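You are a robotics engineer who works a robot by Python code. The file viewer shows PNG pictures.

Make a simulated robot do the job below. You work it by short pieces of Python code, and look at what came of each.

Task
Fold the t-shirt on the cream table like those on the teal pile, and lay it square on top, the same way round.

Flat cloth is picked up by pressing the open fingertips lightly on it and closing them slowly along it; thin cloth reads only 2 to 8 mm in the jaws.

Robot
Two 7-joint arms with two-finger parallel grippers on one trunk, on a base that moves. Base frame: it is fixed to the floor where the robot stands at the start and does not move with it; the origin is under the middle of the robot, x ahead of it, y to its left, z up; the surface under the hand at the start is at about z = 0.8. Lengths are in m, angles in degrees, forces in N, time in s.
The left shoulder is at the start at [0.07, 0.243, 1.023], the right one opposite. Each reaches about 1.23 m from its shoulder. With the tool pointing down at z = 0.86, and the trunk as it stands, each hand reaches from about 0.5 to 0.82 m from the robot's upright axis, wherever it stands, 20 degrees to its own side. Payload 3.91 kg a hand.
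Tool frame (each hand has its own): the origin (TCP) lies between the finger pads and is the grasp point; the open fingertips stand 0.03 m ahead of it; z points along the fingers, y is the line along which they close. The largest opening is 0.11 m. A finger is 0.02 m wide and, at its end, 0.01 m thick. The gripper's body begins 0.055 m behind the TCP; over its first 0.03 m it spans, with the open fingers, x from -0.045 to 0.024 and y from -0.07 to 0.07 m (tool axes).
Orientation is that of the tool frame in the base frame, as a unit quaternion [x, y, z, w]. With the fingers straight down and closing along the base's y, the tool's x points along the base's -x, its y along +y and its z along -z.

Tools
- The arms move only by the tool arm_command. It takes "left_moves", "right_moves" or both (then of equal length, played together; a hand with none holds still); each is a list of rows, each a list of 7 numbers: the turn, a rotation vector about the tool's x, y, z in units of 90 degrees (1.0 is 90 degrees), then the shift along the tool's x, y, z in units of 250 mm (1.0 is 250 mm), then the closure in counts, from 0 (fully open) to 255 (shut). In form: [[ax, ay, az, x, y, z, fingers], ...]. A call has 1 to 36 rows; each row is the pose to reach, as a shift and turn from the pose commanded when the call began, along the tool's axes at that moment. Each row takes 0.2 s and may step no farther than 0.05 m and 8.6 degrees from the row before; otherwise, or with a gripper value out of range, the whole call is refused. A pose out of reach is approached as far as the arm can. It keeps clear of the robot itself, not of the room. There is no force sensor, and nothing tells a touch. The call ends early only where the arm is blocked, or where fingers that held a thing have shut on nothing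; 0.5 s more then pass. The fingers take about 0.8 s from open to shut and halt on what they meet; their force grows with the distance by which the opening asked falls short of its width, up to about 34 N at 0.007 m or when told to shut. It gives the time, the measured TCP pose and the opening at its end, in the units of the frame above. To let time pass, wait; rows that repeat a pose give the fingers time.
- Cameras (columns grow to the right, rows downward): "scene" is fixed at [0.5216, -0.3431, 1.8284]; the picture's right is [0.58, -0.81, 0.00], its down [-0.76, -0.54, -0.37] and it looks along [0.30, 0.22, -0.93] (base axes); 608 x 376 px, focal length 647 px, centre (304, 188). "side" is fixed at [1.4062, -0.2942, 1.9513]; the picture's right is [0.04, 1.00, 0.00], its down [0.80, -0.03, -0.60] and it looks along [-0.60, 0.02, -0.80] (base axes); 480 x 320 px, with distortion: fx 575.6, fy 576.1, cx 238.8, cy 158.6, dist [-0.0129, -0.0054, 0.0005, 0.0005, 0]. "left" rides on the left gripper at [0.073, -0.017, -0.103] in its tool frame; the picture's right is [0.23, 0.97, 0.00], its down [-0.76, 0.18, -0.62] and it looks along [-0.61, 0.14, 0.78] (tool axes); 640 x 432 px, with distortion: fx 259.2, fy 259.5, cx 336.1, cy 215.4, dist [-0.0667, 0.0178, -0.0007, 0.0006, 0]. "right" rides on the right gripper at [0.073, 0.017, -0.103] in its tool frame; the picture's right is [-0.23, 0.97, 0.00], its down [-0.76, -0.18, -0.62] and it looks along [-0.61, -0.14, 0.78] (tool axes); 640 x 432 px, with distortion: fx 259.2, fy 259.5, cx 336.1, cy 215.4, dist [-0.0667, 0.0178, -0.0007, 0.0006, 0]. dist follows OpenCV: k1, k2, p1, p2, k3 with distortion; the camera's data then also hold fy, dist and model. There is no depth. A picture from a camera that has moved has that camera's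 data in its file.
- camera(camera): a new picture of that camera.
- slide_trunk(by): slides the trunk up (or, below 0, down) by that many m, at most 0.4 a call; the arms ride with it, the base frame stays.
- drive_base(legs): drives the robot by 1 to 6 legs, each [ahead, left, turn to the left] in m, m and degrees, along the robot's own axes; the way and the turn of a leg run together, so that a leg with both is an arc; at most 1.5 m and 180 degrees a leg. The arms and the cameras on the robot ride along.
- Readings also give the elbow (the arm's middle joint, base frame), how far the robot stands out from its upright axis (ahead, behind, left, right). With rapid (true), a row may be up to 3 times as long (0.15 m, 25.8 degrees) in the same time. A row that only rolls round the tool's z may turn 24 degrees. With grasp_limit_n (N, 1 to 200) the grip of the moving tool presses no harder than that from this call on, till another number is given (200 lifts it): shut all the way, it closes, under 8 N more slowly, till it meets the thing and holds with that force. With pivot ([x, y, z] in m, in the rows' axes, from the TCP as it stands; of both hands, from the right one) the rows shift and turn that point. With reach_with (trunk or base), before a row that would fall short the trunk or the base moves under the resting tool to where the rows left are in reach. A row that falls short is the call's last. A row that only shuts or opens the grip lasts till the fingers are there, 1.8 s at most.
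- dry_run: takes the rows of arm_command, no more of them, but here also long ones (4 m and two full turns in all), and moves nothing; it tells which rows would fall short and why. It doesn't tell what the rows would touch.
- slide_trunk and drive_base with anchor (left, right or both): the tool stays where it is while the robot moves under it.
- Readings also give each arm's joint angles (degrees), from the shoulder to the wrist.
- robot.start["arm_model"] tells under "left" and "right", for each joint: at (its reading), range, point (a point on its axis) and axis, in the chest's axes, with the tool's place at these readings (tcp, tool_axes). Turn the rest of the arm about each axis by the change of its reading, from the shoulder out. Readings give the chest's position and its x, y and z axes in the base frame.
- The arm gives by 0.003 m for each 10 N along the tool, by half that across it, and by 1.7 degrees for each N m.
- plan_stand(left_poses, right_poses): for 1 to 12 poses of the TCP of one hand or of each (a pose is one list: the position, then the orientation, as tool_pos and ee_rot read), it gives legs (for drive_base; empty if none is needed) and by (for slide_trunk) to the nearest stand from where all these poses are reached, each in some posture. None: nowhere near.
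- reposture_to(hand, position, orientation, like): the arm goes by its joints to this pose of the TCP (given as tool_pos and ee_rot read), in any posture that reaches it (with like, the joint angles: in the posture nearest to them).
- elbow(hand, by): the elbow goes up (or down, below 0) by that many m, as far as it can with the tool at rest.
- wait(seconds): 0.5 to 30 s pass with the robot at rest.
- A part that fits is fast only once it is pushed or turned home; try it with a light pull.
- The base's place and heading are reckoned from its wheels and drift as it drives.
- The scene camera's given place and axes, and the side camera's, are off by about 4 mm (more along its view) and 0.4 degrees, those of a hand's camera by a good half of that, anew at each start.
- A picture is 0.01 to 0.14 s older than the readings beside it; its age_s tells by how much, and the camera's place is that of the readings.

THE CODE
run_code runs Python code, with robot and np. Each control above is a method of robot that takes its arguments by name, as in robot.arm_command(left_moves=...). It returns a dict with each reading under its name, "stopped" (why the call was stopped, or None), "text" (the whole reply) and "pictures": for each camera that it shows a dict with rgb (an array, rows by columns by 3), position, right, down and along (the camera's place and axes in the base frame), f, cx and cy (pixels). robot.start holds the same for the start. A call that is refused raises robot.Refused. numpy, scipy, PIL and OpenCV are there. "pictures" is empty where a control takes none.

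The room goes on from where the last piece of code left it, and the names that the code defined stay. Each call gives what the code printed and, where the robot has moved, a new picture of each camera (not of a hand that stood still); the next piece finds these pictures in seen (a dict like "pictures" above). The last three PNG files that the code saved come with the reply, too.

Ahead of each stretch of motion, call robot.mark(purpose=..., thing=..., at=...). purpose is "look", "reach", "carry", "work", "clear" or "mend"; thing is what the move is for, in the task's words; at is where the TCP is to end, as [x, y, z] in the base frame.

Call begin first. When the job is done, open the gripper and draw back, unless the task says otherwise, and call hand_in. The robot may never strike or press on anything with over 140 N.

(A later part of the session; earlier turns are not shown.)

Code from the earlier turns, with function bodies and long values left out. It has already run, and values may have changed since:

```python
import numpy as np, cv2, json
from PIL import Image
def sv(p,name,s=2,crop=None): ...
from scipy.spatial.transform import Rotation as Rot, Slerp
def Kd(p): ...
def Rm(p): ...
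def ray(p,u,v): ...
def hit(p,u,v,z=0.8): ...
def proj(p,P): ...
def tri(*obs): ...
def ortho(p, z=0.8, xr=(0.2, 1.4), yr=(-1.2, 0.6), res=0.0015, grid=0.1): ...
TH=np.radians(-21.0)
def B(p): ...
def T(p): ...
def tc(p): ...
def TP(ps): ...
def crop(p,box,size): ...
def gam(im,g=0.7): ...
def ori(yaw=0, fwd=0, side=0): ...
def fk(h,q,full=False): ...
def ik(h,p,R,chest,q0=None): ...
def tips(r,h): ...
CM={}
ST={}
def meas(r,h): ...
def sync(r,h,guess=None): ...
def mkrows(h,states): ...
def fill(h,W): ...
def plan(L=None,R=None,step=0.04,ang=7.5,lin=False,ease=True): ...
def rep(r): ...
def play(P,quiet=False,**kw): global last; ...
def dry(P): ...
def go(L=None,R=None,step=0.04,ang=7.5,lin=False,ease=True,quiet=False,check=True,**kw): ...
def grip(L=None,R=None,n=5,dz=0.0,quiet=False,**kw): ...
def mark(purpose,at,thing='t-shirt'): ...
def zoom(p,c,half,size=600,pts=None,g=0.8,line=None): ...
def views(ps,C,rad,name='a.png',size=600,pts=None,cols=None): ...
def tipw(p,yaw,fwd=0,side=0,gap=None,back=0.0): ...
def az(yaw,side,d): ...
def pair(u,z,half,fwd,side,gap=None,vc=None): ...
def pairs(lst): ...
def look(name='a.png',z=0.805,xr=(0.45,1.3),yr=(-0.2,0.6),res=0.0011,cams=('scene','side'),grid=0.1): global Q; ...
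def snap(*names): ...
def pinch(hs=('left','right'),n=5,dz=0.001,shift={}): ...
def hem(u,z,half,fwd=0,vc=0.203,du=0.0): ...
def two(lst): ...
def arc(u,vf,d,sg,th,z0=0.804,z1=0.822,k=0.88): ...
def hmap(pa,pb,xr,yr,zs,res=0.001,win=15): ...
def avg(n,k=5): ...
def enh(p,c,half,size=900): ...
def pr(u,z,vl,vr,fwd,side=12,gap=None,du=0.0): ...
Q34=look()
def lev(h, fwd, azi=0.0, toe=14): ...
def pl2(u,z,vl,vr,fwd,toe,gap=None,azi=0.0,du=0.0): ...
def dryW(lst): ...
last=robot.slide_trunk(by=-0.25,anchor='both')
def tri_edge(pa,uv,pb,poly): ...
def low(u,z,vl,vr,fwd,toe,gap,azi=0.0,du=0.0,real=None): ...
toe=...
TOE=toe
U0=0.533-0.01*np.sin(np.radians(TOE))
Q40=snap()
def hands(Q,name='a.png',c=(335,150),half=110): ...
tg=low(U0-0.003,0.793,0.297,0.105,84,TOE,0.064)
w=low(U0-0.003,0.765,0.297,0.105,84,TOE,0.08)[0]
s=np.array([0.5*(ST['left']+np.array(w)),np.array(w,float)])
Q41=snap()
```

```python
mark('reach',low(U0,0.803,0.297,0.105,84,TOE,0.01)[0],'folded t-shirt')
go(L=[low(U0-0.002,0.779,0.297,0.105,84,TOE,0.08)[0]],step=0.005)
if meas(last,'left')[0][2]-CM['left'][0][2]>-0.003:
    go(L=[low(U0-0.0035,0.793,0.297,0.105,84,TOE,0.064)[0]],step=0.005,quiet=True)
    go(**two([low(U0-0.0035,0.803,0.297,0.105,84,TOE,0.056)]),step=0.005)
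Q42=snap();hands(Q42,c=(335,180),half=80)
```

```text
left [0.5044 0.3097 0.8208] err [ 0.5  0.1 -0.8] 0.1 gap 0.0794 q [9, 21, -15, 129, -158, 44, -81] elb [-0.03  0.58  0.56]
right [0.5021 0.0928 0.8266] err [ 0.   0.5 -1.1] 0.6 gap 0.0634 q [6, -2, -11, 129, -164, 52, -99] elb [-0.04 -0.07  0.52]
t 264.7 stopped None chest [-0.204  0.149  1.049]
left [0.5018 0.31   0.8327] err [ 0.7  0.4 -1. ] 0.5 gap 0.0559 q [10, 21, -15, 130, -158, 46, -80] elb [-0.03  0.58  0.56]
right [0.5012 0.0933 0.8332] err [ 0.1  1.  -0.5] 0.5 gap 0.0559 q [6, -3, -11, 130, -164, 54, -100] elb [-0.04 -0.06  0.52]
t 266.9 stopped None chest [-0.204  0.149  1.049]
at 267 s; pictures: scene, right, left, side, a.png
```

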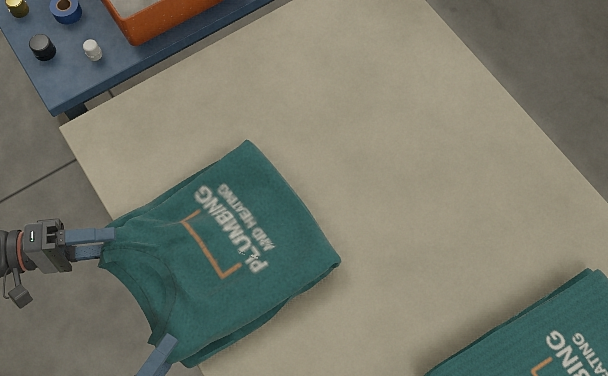

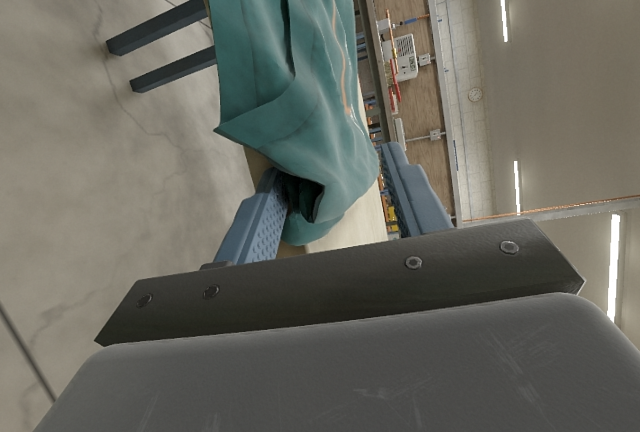

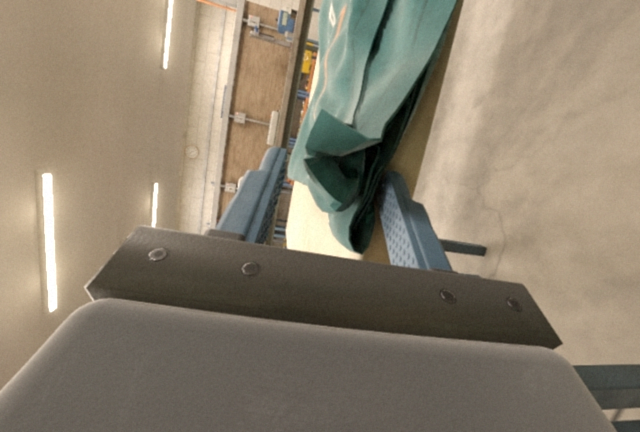

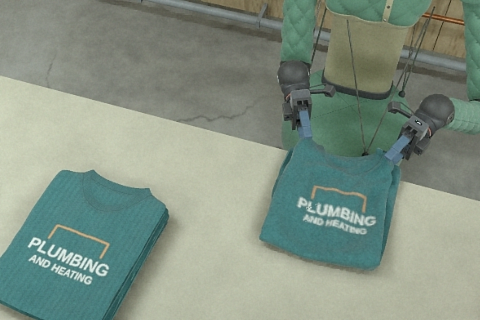

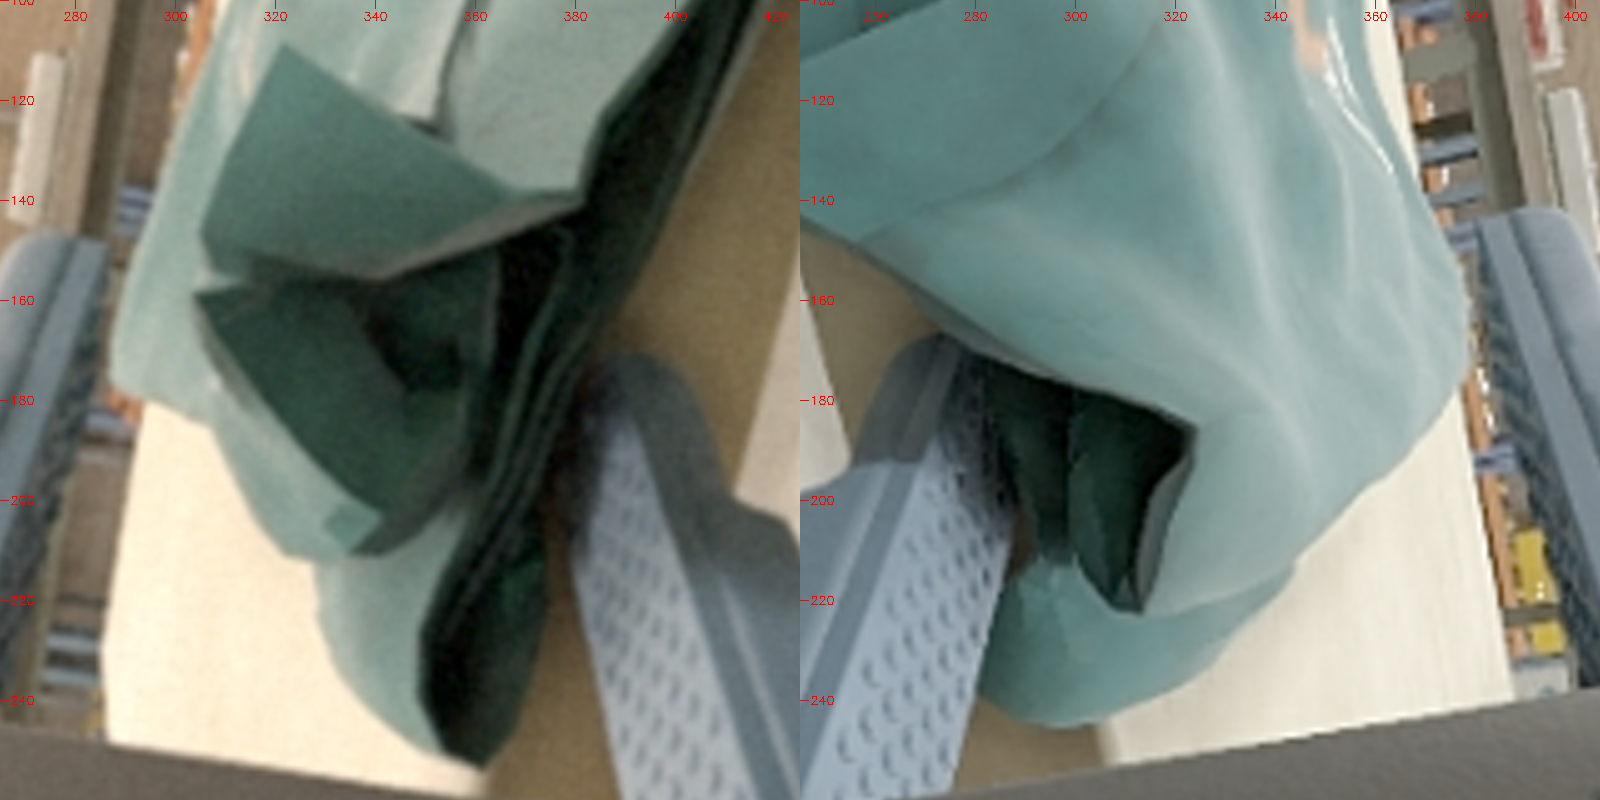

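```python
go(**two([low(U0-0.003,0.815,0.297,0.105,82,TOE,0.052),low(U0+0.011,0.816,0.296,0.106,80,TOE,0.05)]),step=0.005,lin=True)
Q43=snap();hands(Q43,c=(335,180),half=80)
```

```text
left [0.5177 0.3086 0.8446] err [ 0.3 -0.1 -0.7] 0.4 gap 0.0499 q [14, 21, -15, 129, -157, 52, -79] elb [0.   0.58 0.56]
right [0.515  0.0942 0.8441] err [-2.3  0.9 -1.2] 0.5 gap 0.0497 q [9, -7, -8, 129, -164, 60, -102] elb [-0.02 -0.02  0.53]
t 268.7 stopped None chest [-0.203  0.15   1.049]
at 269 s; pictures: scene, right, left, side, a.png
```

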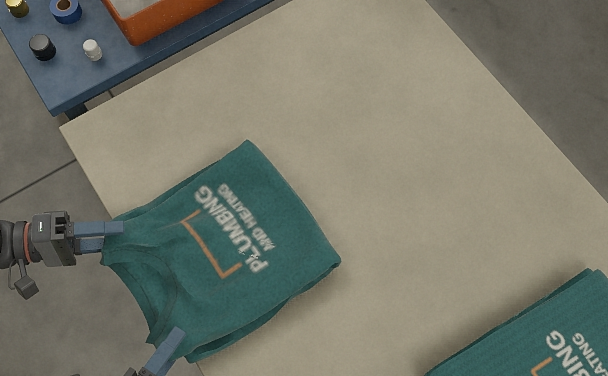

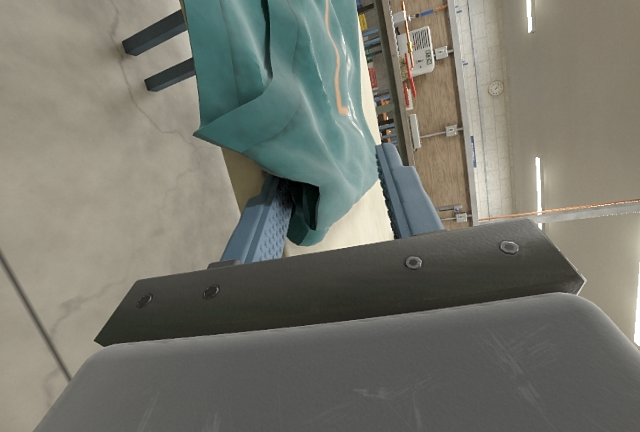

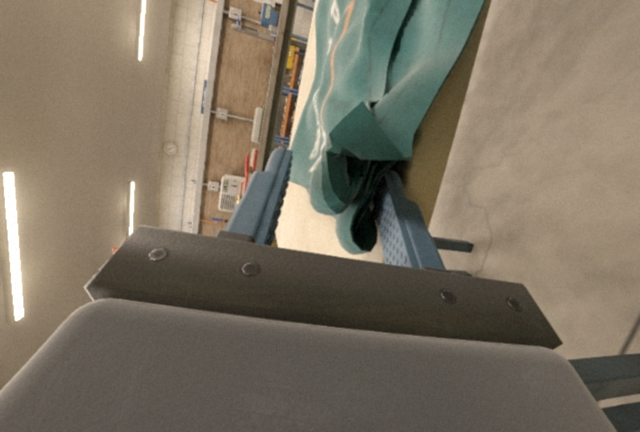

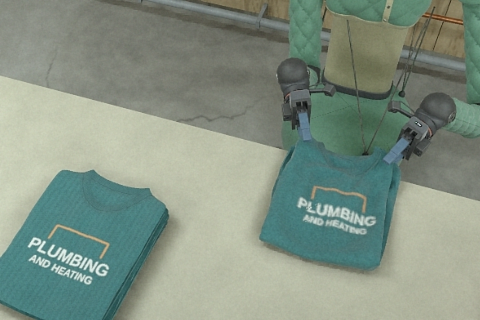

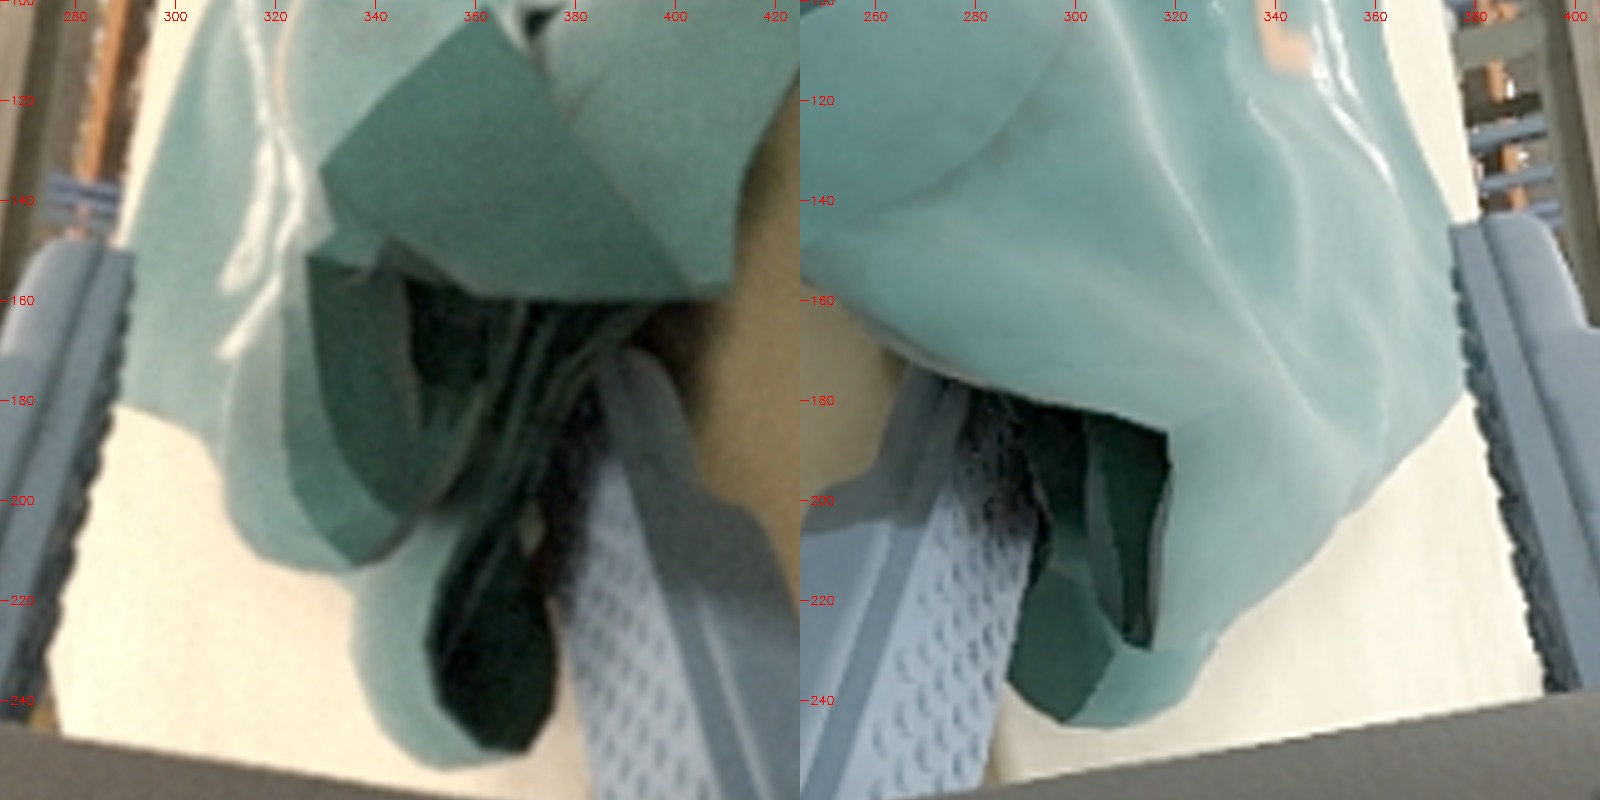

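```python
TOE=28
go(**two([low(U0+0.024,0.817,0.295,0.107,76,TOE,0.046)]),step=0.005,quiet=True)
Q44=snap();hands(Q44,'b.png',c=(335,180),half=80)
P=plan(**two([low(U0+0.025,0.818,0.295,0.107,76,TOE,0.03),low(U0+0.026,0.819,0.295,0.107,76,TOE,0.015)]),step=0.006,ease=False)
e=low(U0+0.026,0.82,0.295,0.107,76,TOE,0.0,real=0.008)
P={h:np.vstack([P[h],np.array(w,float)]) for h,w in zip(('left','right'),e)}
play(P)
Q45=snap();hands(Q45,c=(335,180),half=80)
```

```text
left [0.5301 0.3092 0.8295] err [ 0.1  0.1 -0.8] 0.4 gap 0.0088 q [15, 23, -16, 126, -151, 52, -79] elb [0.02 0.6  0.57]
right [0.5281 0.0936 0.829 ] err [-1.9  0.7 -1.3] 0.4 gap 0.0086 q [11, -6, -7, 127, -160, 64, -101] elb [-0.   -0.03  0.53]
t 272.9 stopped None chest [-0.203  0.15   1.048]
at 273 s; pictures: scene, right, left, side, b.png, a.png
```

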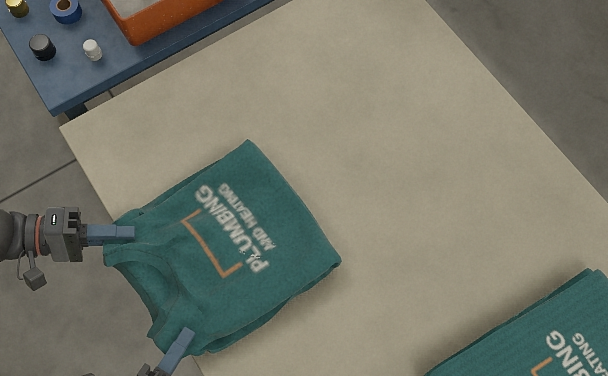

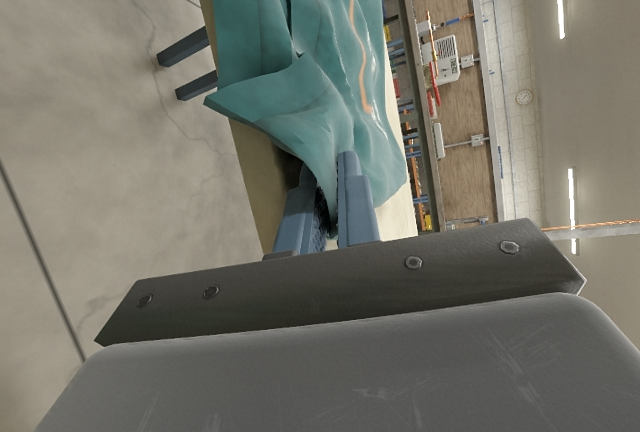

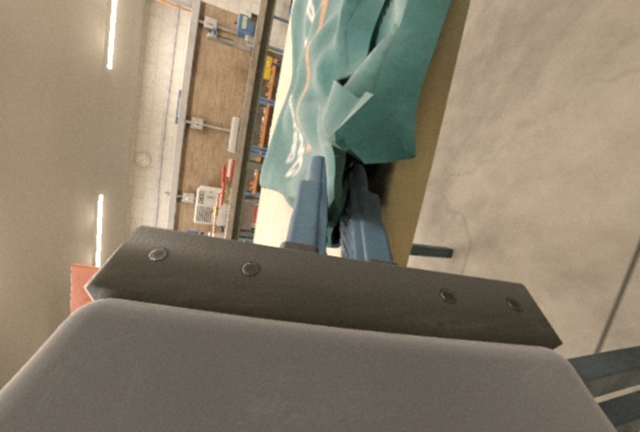

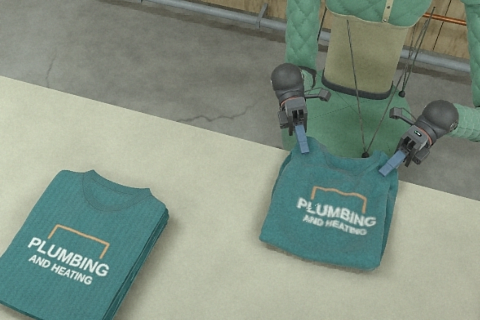

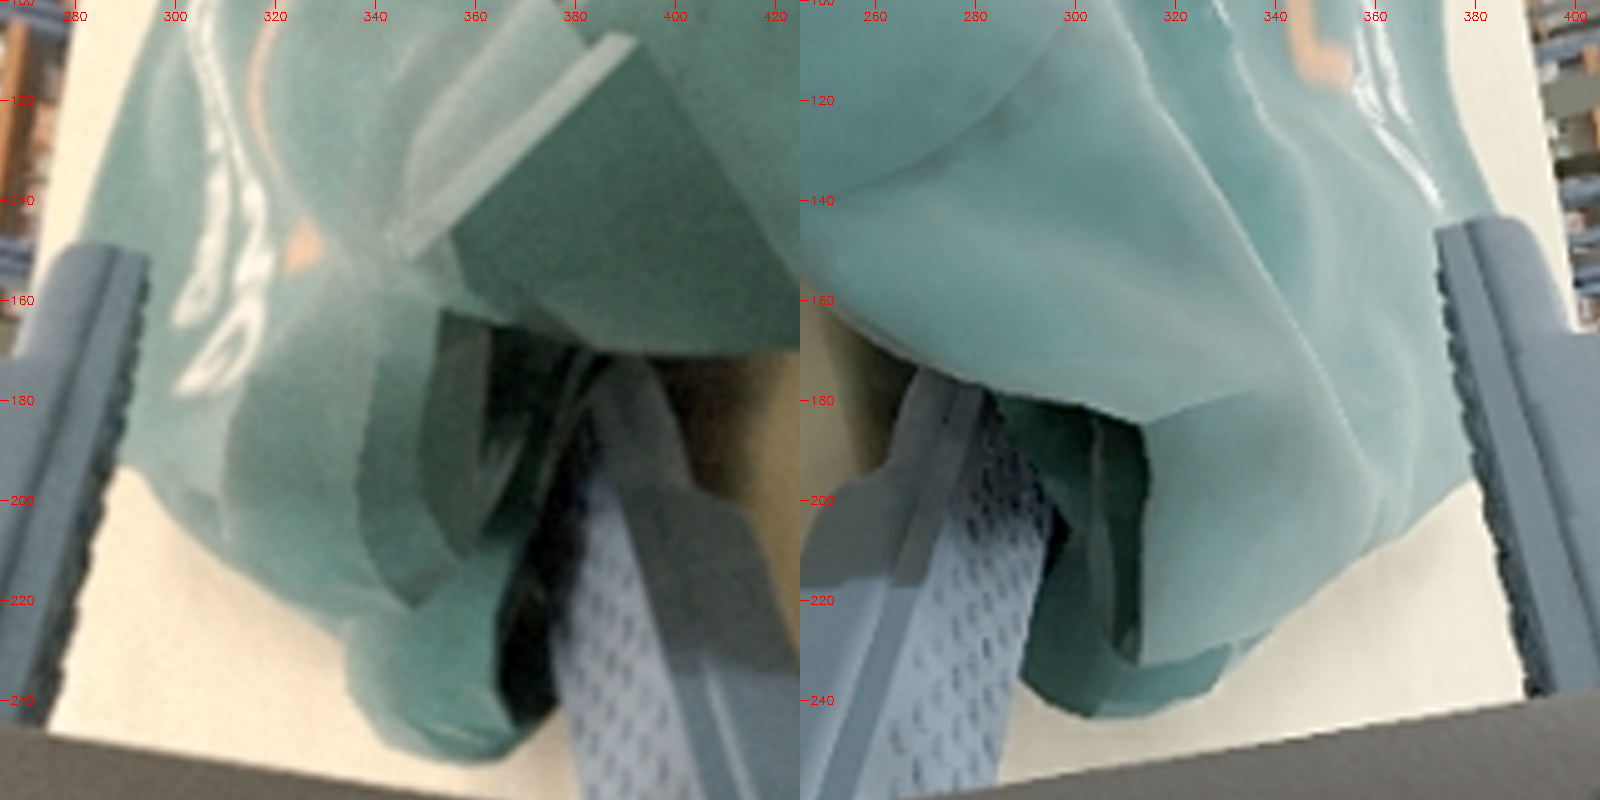

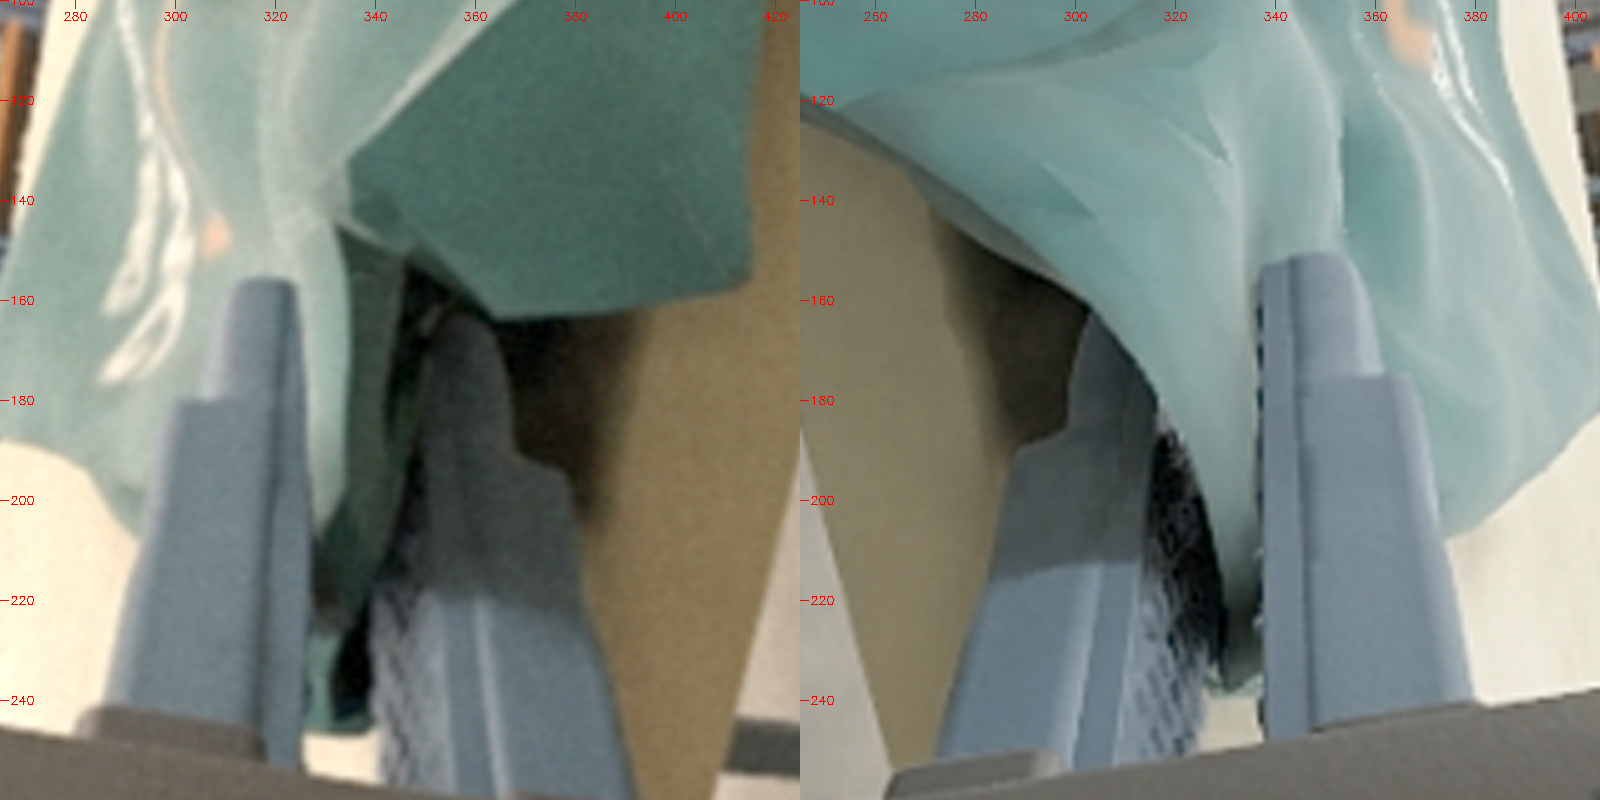

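```python
W=two([pl2(0.58,0.90,0.295,0.107,68,TOE),pl2(0.65,1.0,0.295,0.107,55,TOE),pl2(0.73,1.08,0.295,0.107,44,TOE),pl2(0.76,1.175,0.295,0.107,38,TOE)])
mark('carry',[0.84,-0.19,0.89],'folded t-shirt');go(**W,step=0.025)
Q46=snap()
views([Q46['scene'],Q46['side']],[0.77,0.2,1.03],0.2,name='a.png',size=800)
```

```text
left [0.7436 0.31   1.195 ] err [-0.1  0.9 -0.9] 0.4 gap 0.0088 q [73, 15, -19, 84, -127, 101, -64] elb [0.36 0.53 0.93]
right [0.7409 0.0918 1.1953] err [-2.8 -1.1 -0.6] 0.3 gap 0.0084 q [74, 12, -22, 86, -131, 101, -59] elb [ 0.39 -0.17  0.93]
t 278.0 stopped None chest [-0.197  0.149  1.049]
at 279 s; pictures: scene, right, left, side, a.png
```

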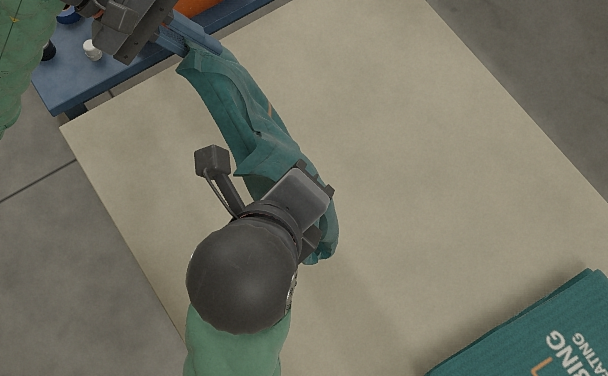

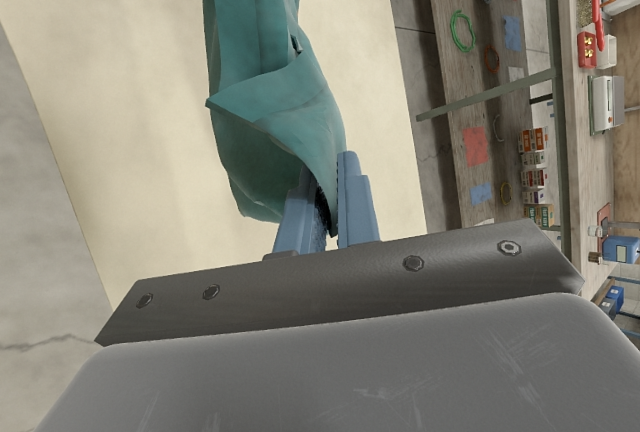

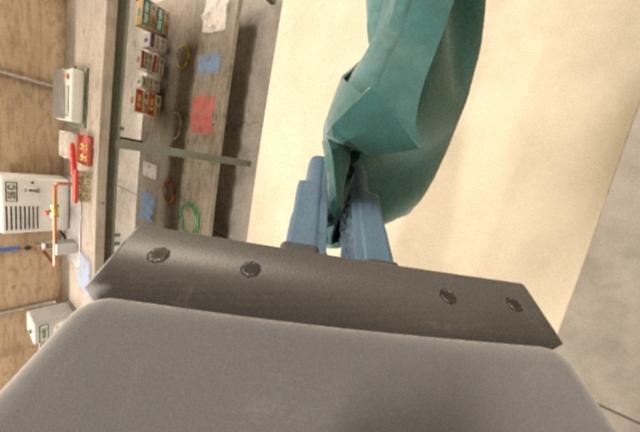

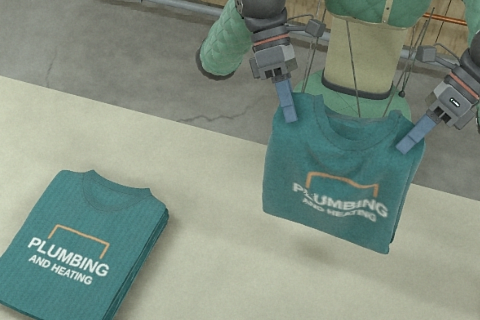

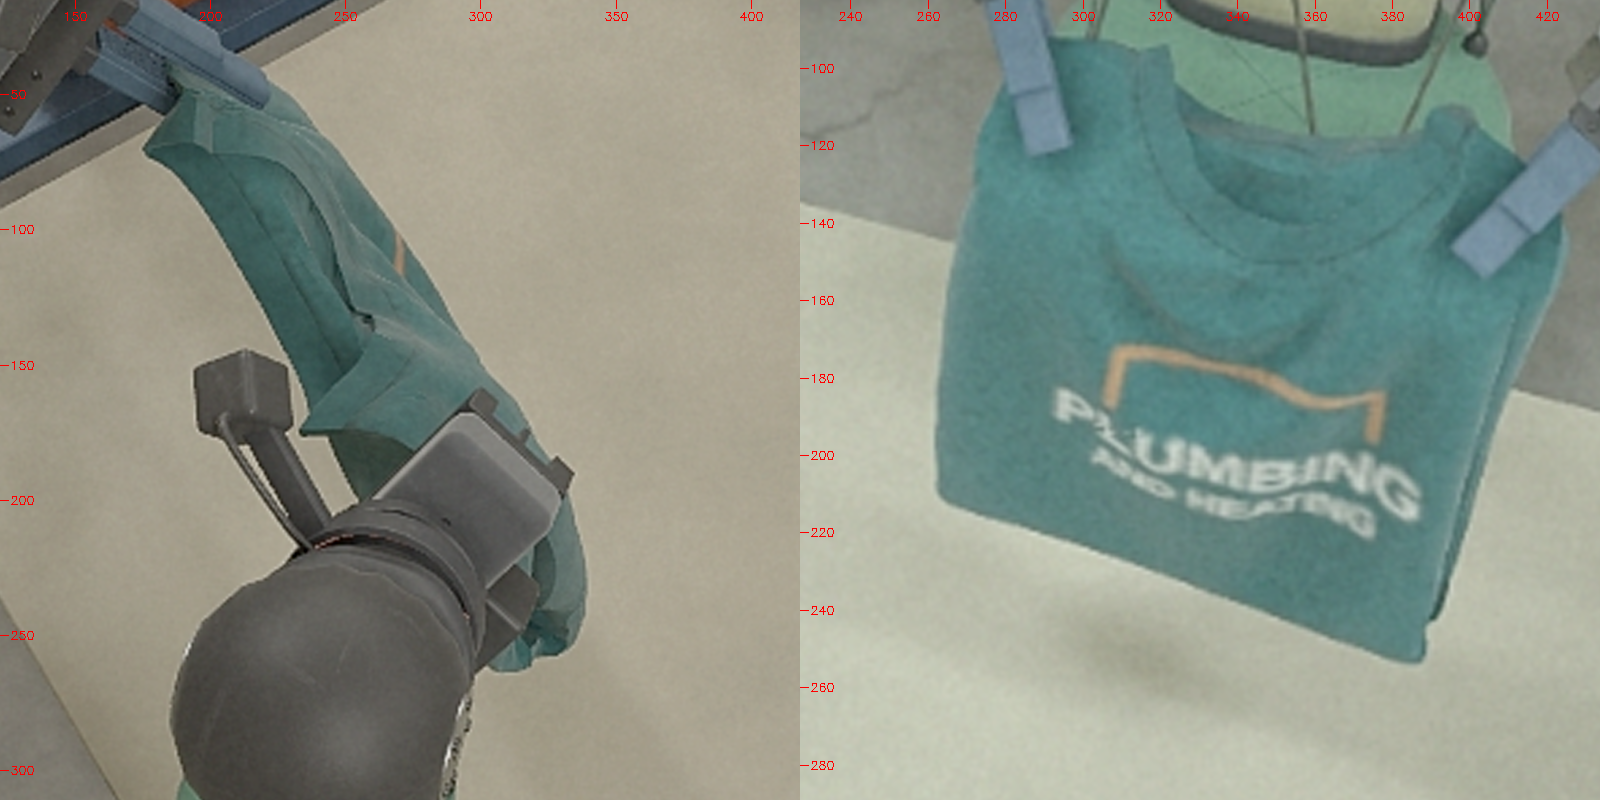

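```python
mark('carry',[0.84,-0.19,0.89],'folded t-shirt')
last=robot.elbow(hand='left',by=0.25);last=robot.elbow(hand='right',by=0.25);rep(last)
hd=np.radians(last['robot x, y, heading'][2])-TH;turn=-3.0
d=Rot.from_euler('z',-(hd+np.radians(turn)/2)).apply([0.24,-0.44,0])
last=robot.drive_base(legs=[[float(d[0]),float(d[1]),turn]]);print(last['stopped'],last['robot x, y, heading'])
for h in('left','right'): sync(last,h)
rep(last);print(tips(last,'left').mean(0),tips(last,'right').mean(0))
Q47=snap()
Image.fromarray(np.hstack([ortho(Q47[k],z=0.855,xr=(0.7,1.2),yr=(-0.5,-0.1),res=0.0008,grid=0.05) for k in('side','left','right')])).save('a.png')
Image.fromarray(zoom(Q47['side'],(110,210),110,900,pts=np.vstack([tips(last,'left'),tips(last,'right')]))).save('b.png')
```

```text
left [0.7442 0.3095 1.1952] err [ 0.5  0.4 -0.7] 0.3 gap 0.0088 q [106, 39, -83, 84, -84, 62, -53] elb [0.27 0.71 1.18]
right [0.742  0.092  1.1944] err [-1.7 -0.9 -1.5] 0.2 gap 0.0084 q [105, 35, -81, 85, -90, 63, -45] elb [ 0.32 -0.36  1.17]
t 284.0 stopped None chest [-0.198  0.148  1.049]
None [-0.0755, -0.2767, -22.7]
left [ 0.9912 -0.1723  1.1955] err [0. 0. 0.] 0.0 gap 0.0088 q [106, 39, -83, 84, -84, 62, -53] elb [0.54 0.26 1.18]
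right [ 0.9772 -0.3893  1.1945] err [0. 0. 0.] 0.0 gap 0.0084 q [105, 35, -81, 85, -90, 63, -45] elb [ 0.53 -0.82  1.17]
t 288.0 stopped None chest [ 0.042 -0.282  1.049]
[ 1.00670508 -0.18739292  1.17470008] [ 0.99423051 -0.37604066  1.17363402]
at 289 s; pictures: scene, right, left, side, a.png, b.png
```

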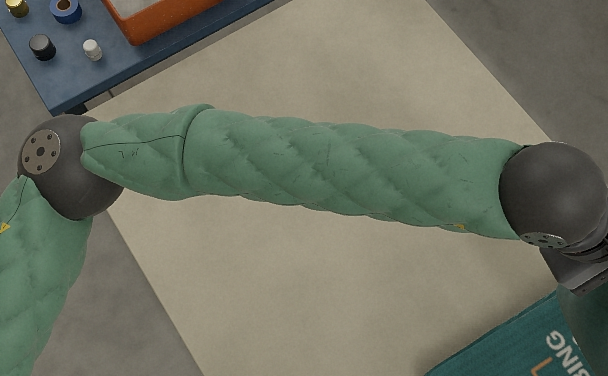

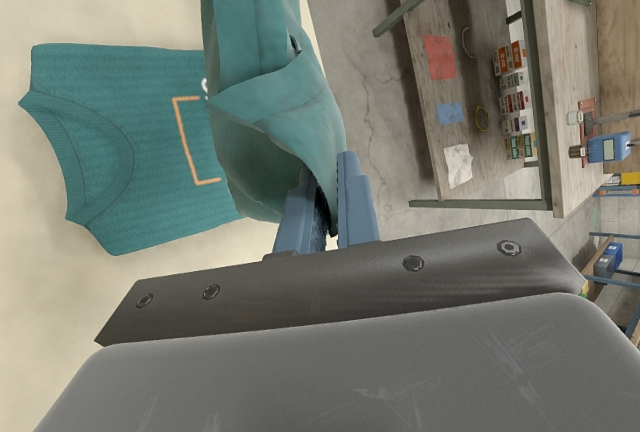

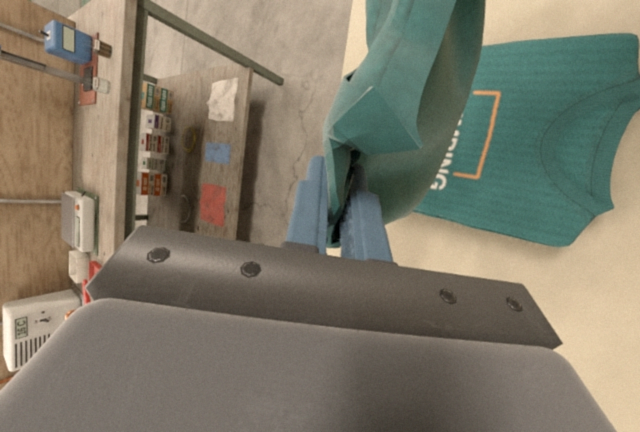

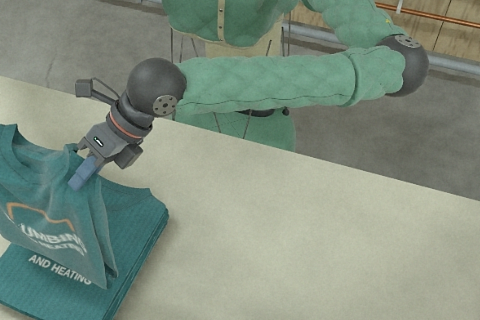

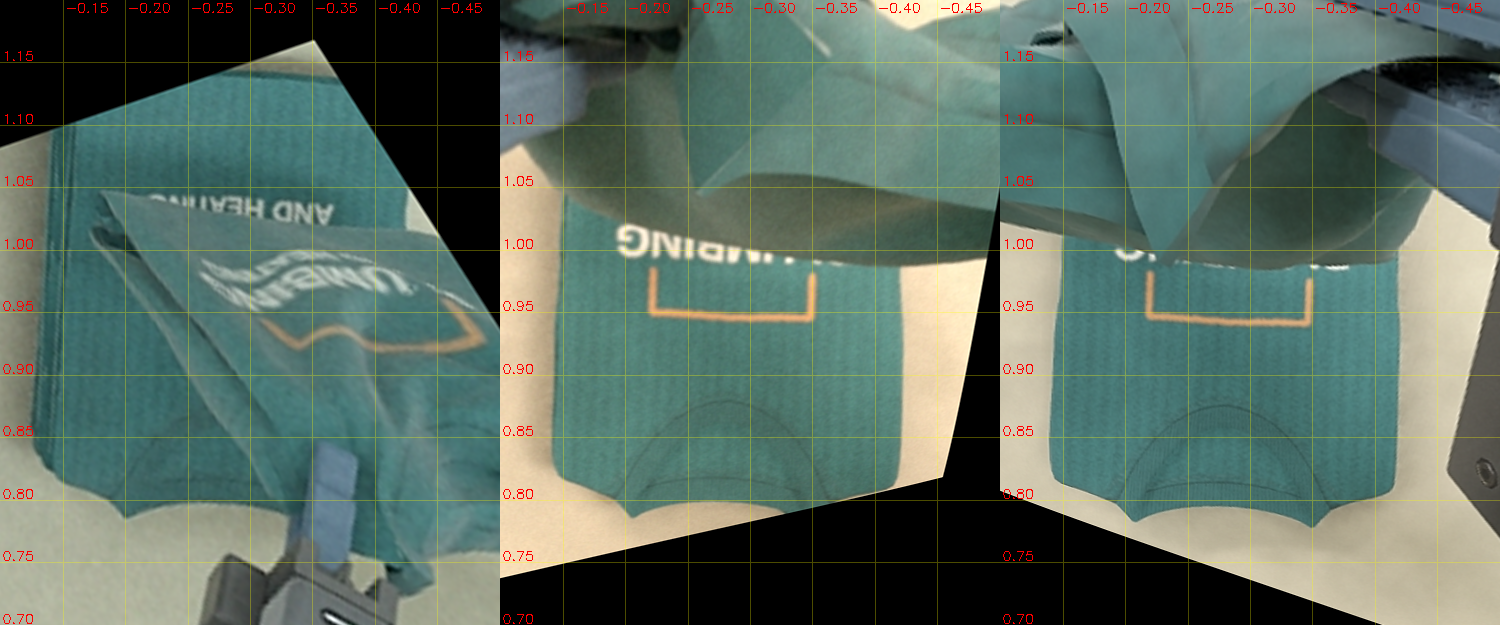

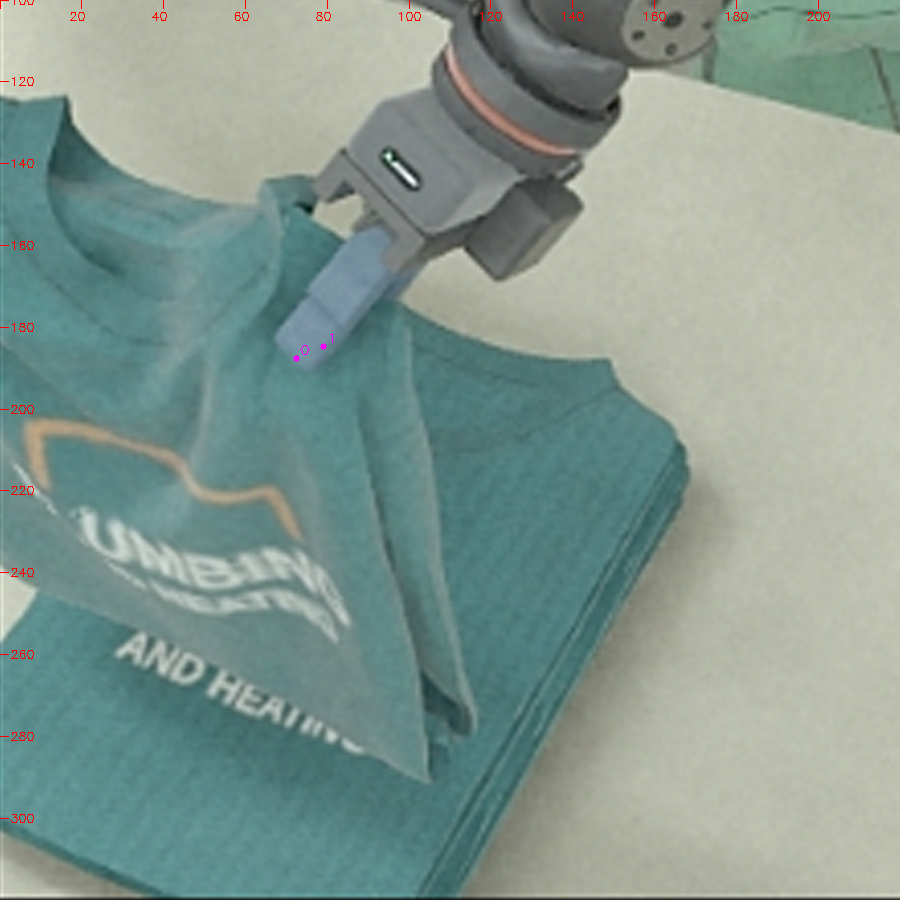

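```python
def onp(u,z,vc,fwd,gap=None,azi=-3.6,half=0.0945,toe=None):
    a=np.radians(azi);return pl2(u,z,vc+half*np.cos(a),vc-half*np.cos(a),fwd,TOE if toe is None else toe,gap,azi,-half*np.sin(a))
seq=[onp(1.10,1.16,-0.293,42),onp(1.118,1.105,-0.295,44),onp(1.035,1.068,-0.291,48),onp(0.955,1.0,-0.286,54),onp(0.905,0.935,-0.283,60)]
t=dryW(seq+[onp(0.868,0.88,-0.281,68),onp(0.77,0.905,-0.276,68,half=0.13)]);print(t)
if 'every row' in t:
    go(**two(seq),step=0.02)
    Q48=snap()
    Image.fromarray(np.hstack([ortho(Q48[k],z=0.865,xr=(0.7,1.2),yr=(-0.5,-0.1),res=0.0008,grid=0.05) for k in('side','scene','right')])).save('a.png')
    Image.fromarray(np.hstack([zoom(Q48['side'],(95,230),95,800),zoom(Q48['scene'],(520,290),90,800,g=0.7)])).save('b.png')
```

```text
every row is in reach
left [ 0.8901 -0.1736  0.9469] err [ 1.2 -0.4 -1.3] 0.2 gap 0.0088 q [87, 52, -87, 113, -134, 38, -26] elb [0.48 0.35 1.03]
right [ 0.8755 -0.3893  0.9471] err [ 0.2  0.6 -1.1] 0.2 gap 0.0084 q [85, 47, -86, 115, -143, 46, -17] elb [ 0.48 -0.91  1.02]
t 294.7 stopped None chest [ 0.041 -0.281  1.049]
at 295 s; pictures: scene, right, left, side, a.png, b.png
```

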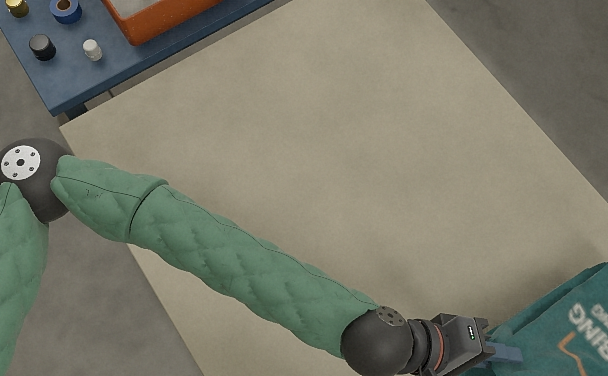

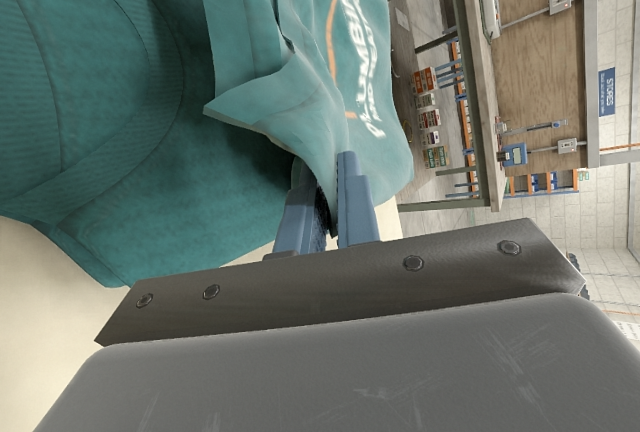

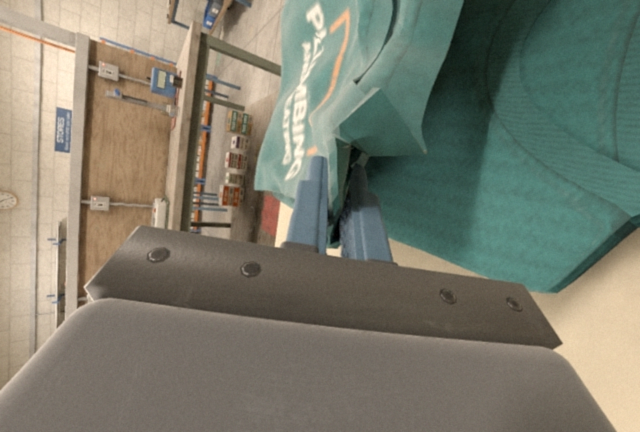

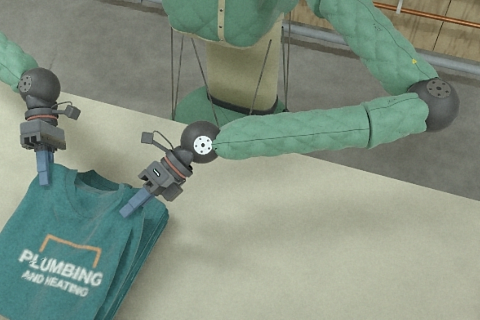

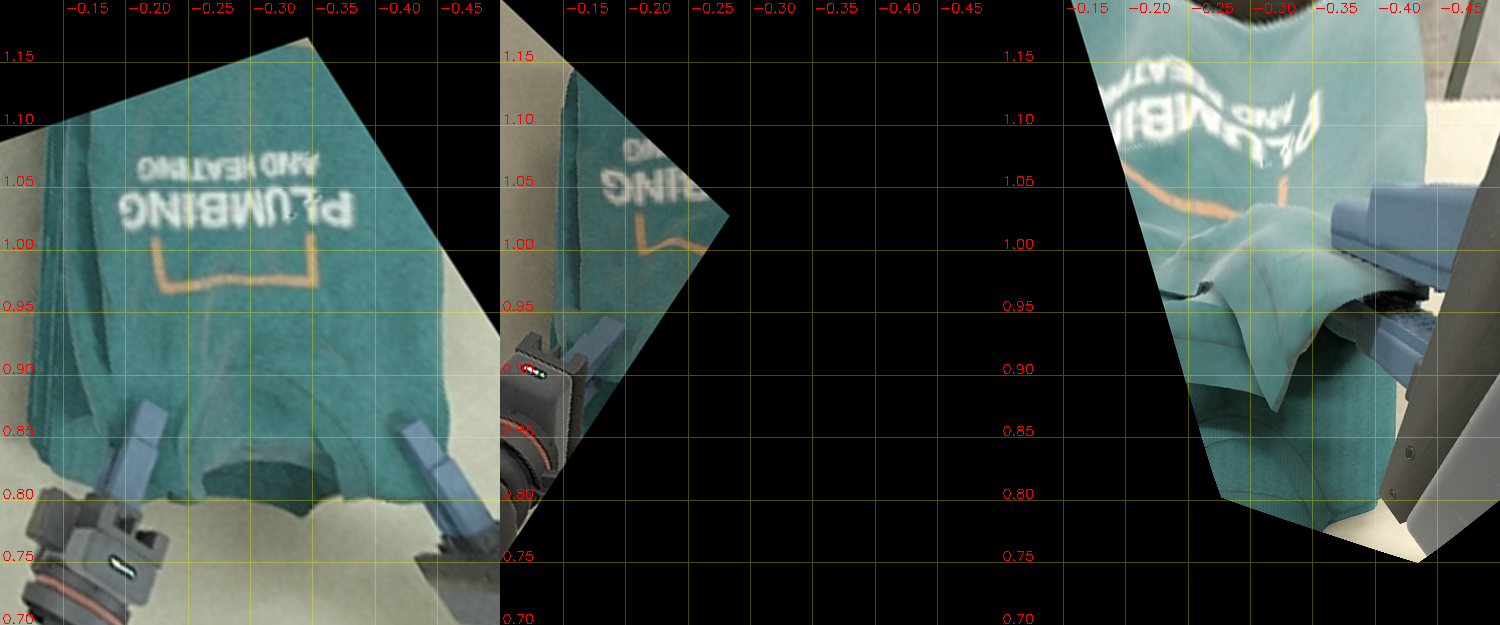

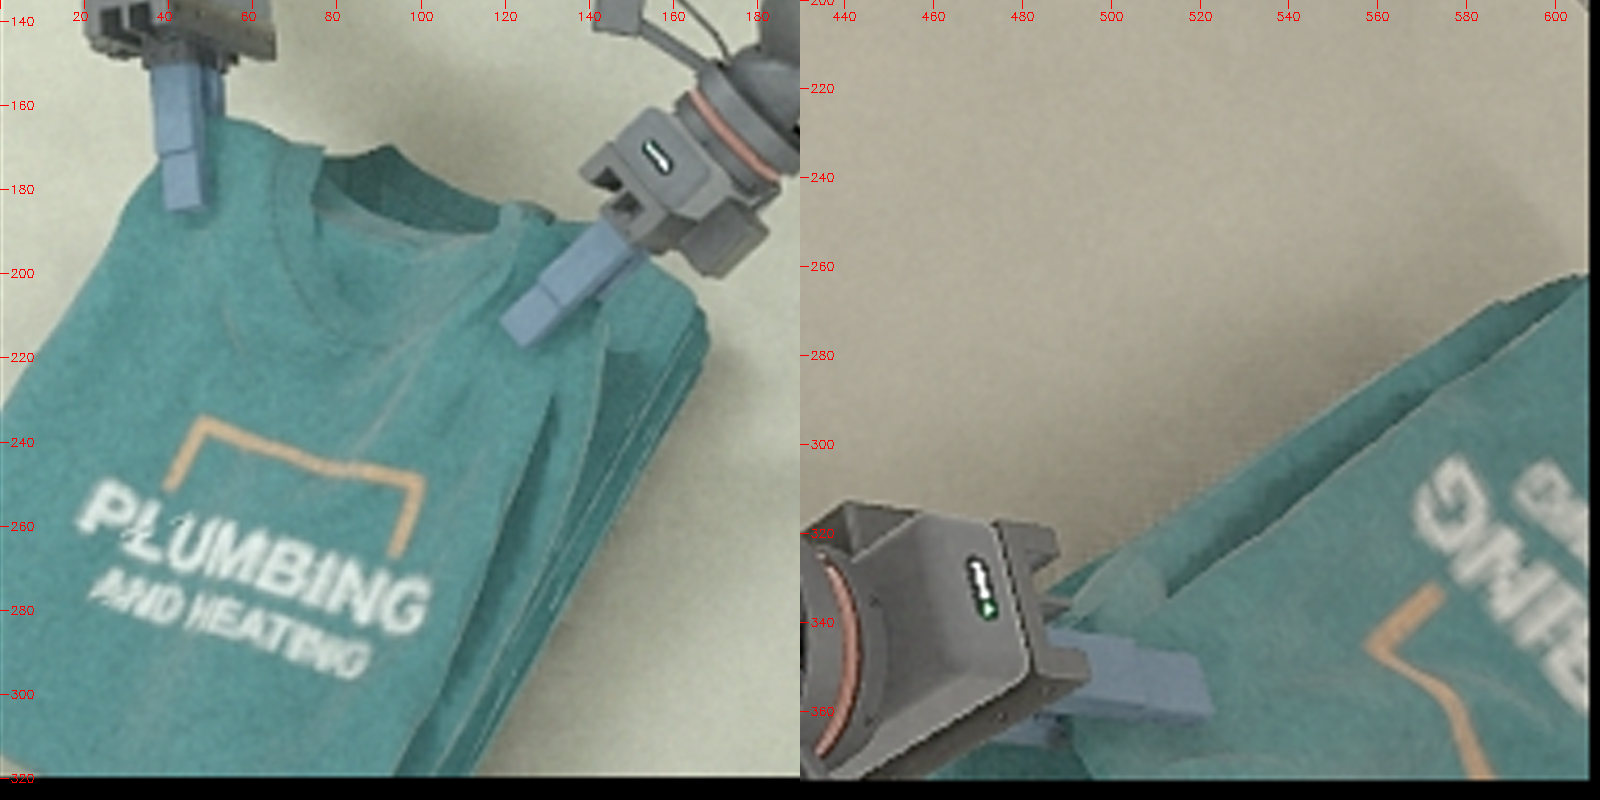

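```python
go(**two([onp(0.885,0.898,-0.282,65),onp(0.869,0.879,-0.281,69)]),step=0.012)
def pile(Q,z=0.875):
    Image.fromarray(np.hstack([ortho(Q[k],z=z,xr=(0.7,1.2),yr=(-0.5,-0.1),res=0.0008,grid=0.05) for k in('side','scene')]+[ortho(Q34['side'],z=0.855,xr=(0.7,1.2),yr=(-0.5,-0.1),res=0.0008,grid=0.05)])).save('a.png')
    Image.fromarray(np.hstack([zoom(Q['side'],(95,230),95,800),zoom(Q['scene'],(520,290),90,800,g=0.7)])).save('b.png')
Q49=snap();pile(Q49,0.885)
```

```text
left [ 0.8517 -0.1717  0.8874] err [ 0.6 -0.6 -1.1] 0.3 gap 0.0088 q [74, 54, -82, 119, -160, 37, -15] elb [0.45 0.37 0.96]
right [ 0.8379 -0.3872  0.8882] err [ 0.4  0.6 -0.3] 0.3 gap 0.0084 q [73, 48, -81, 120, -164, 46, -11] elb [ 0.45 -0.92  0.94]
t 296.8 stopped None chest [ 0.04  -0.281  1.049]
at 297 s; pictures: scene, right, left, side, a.png, b.png
```

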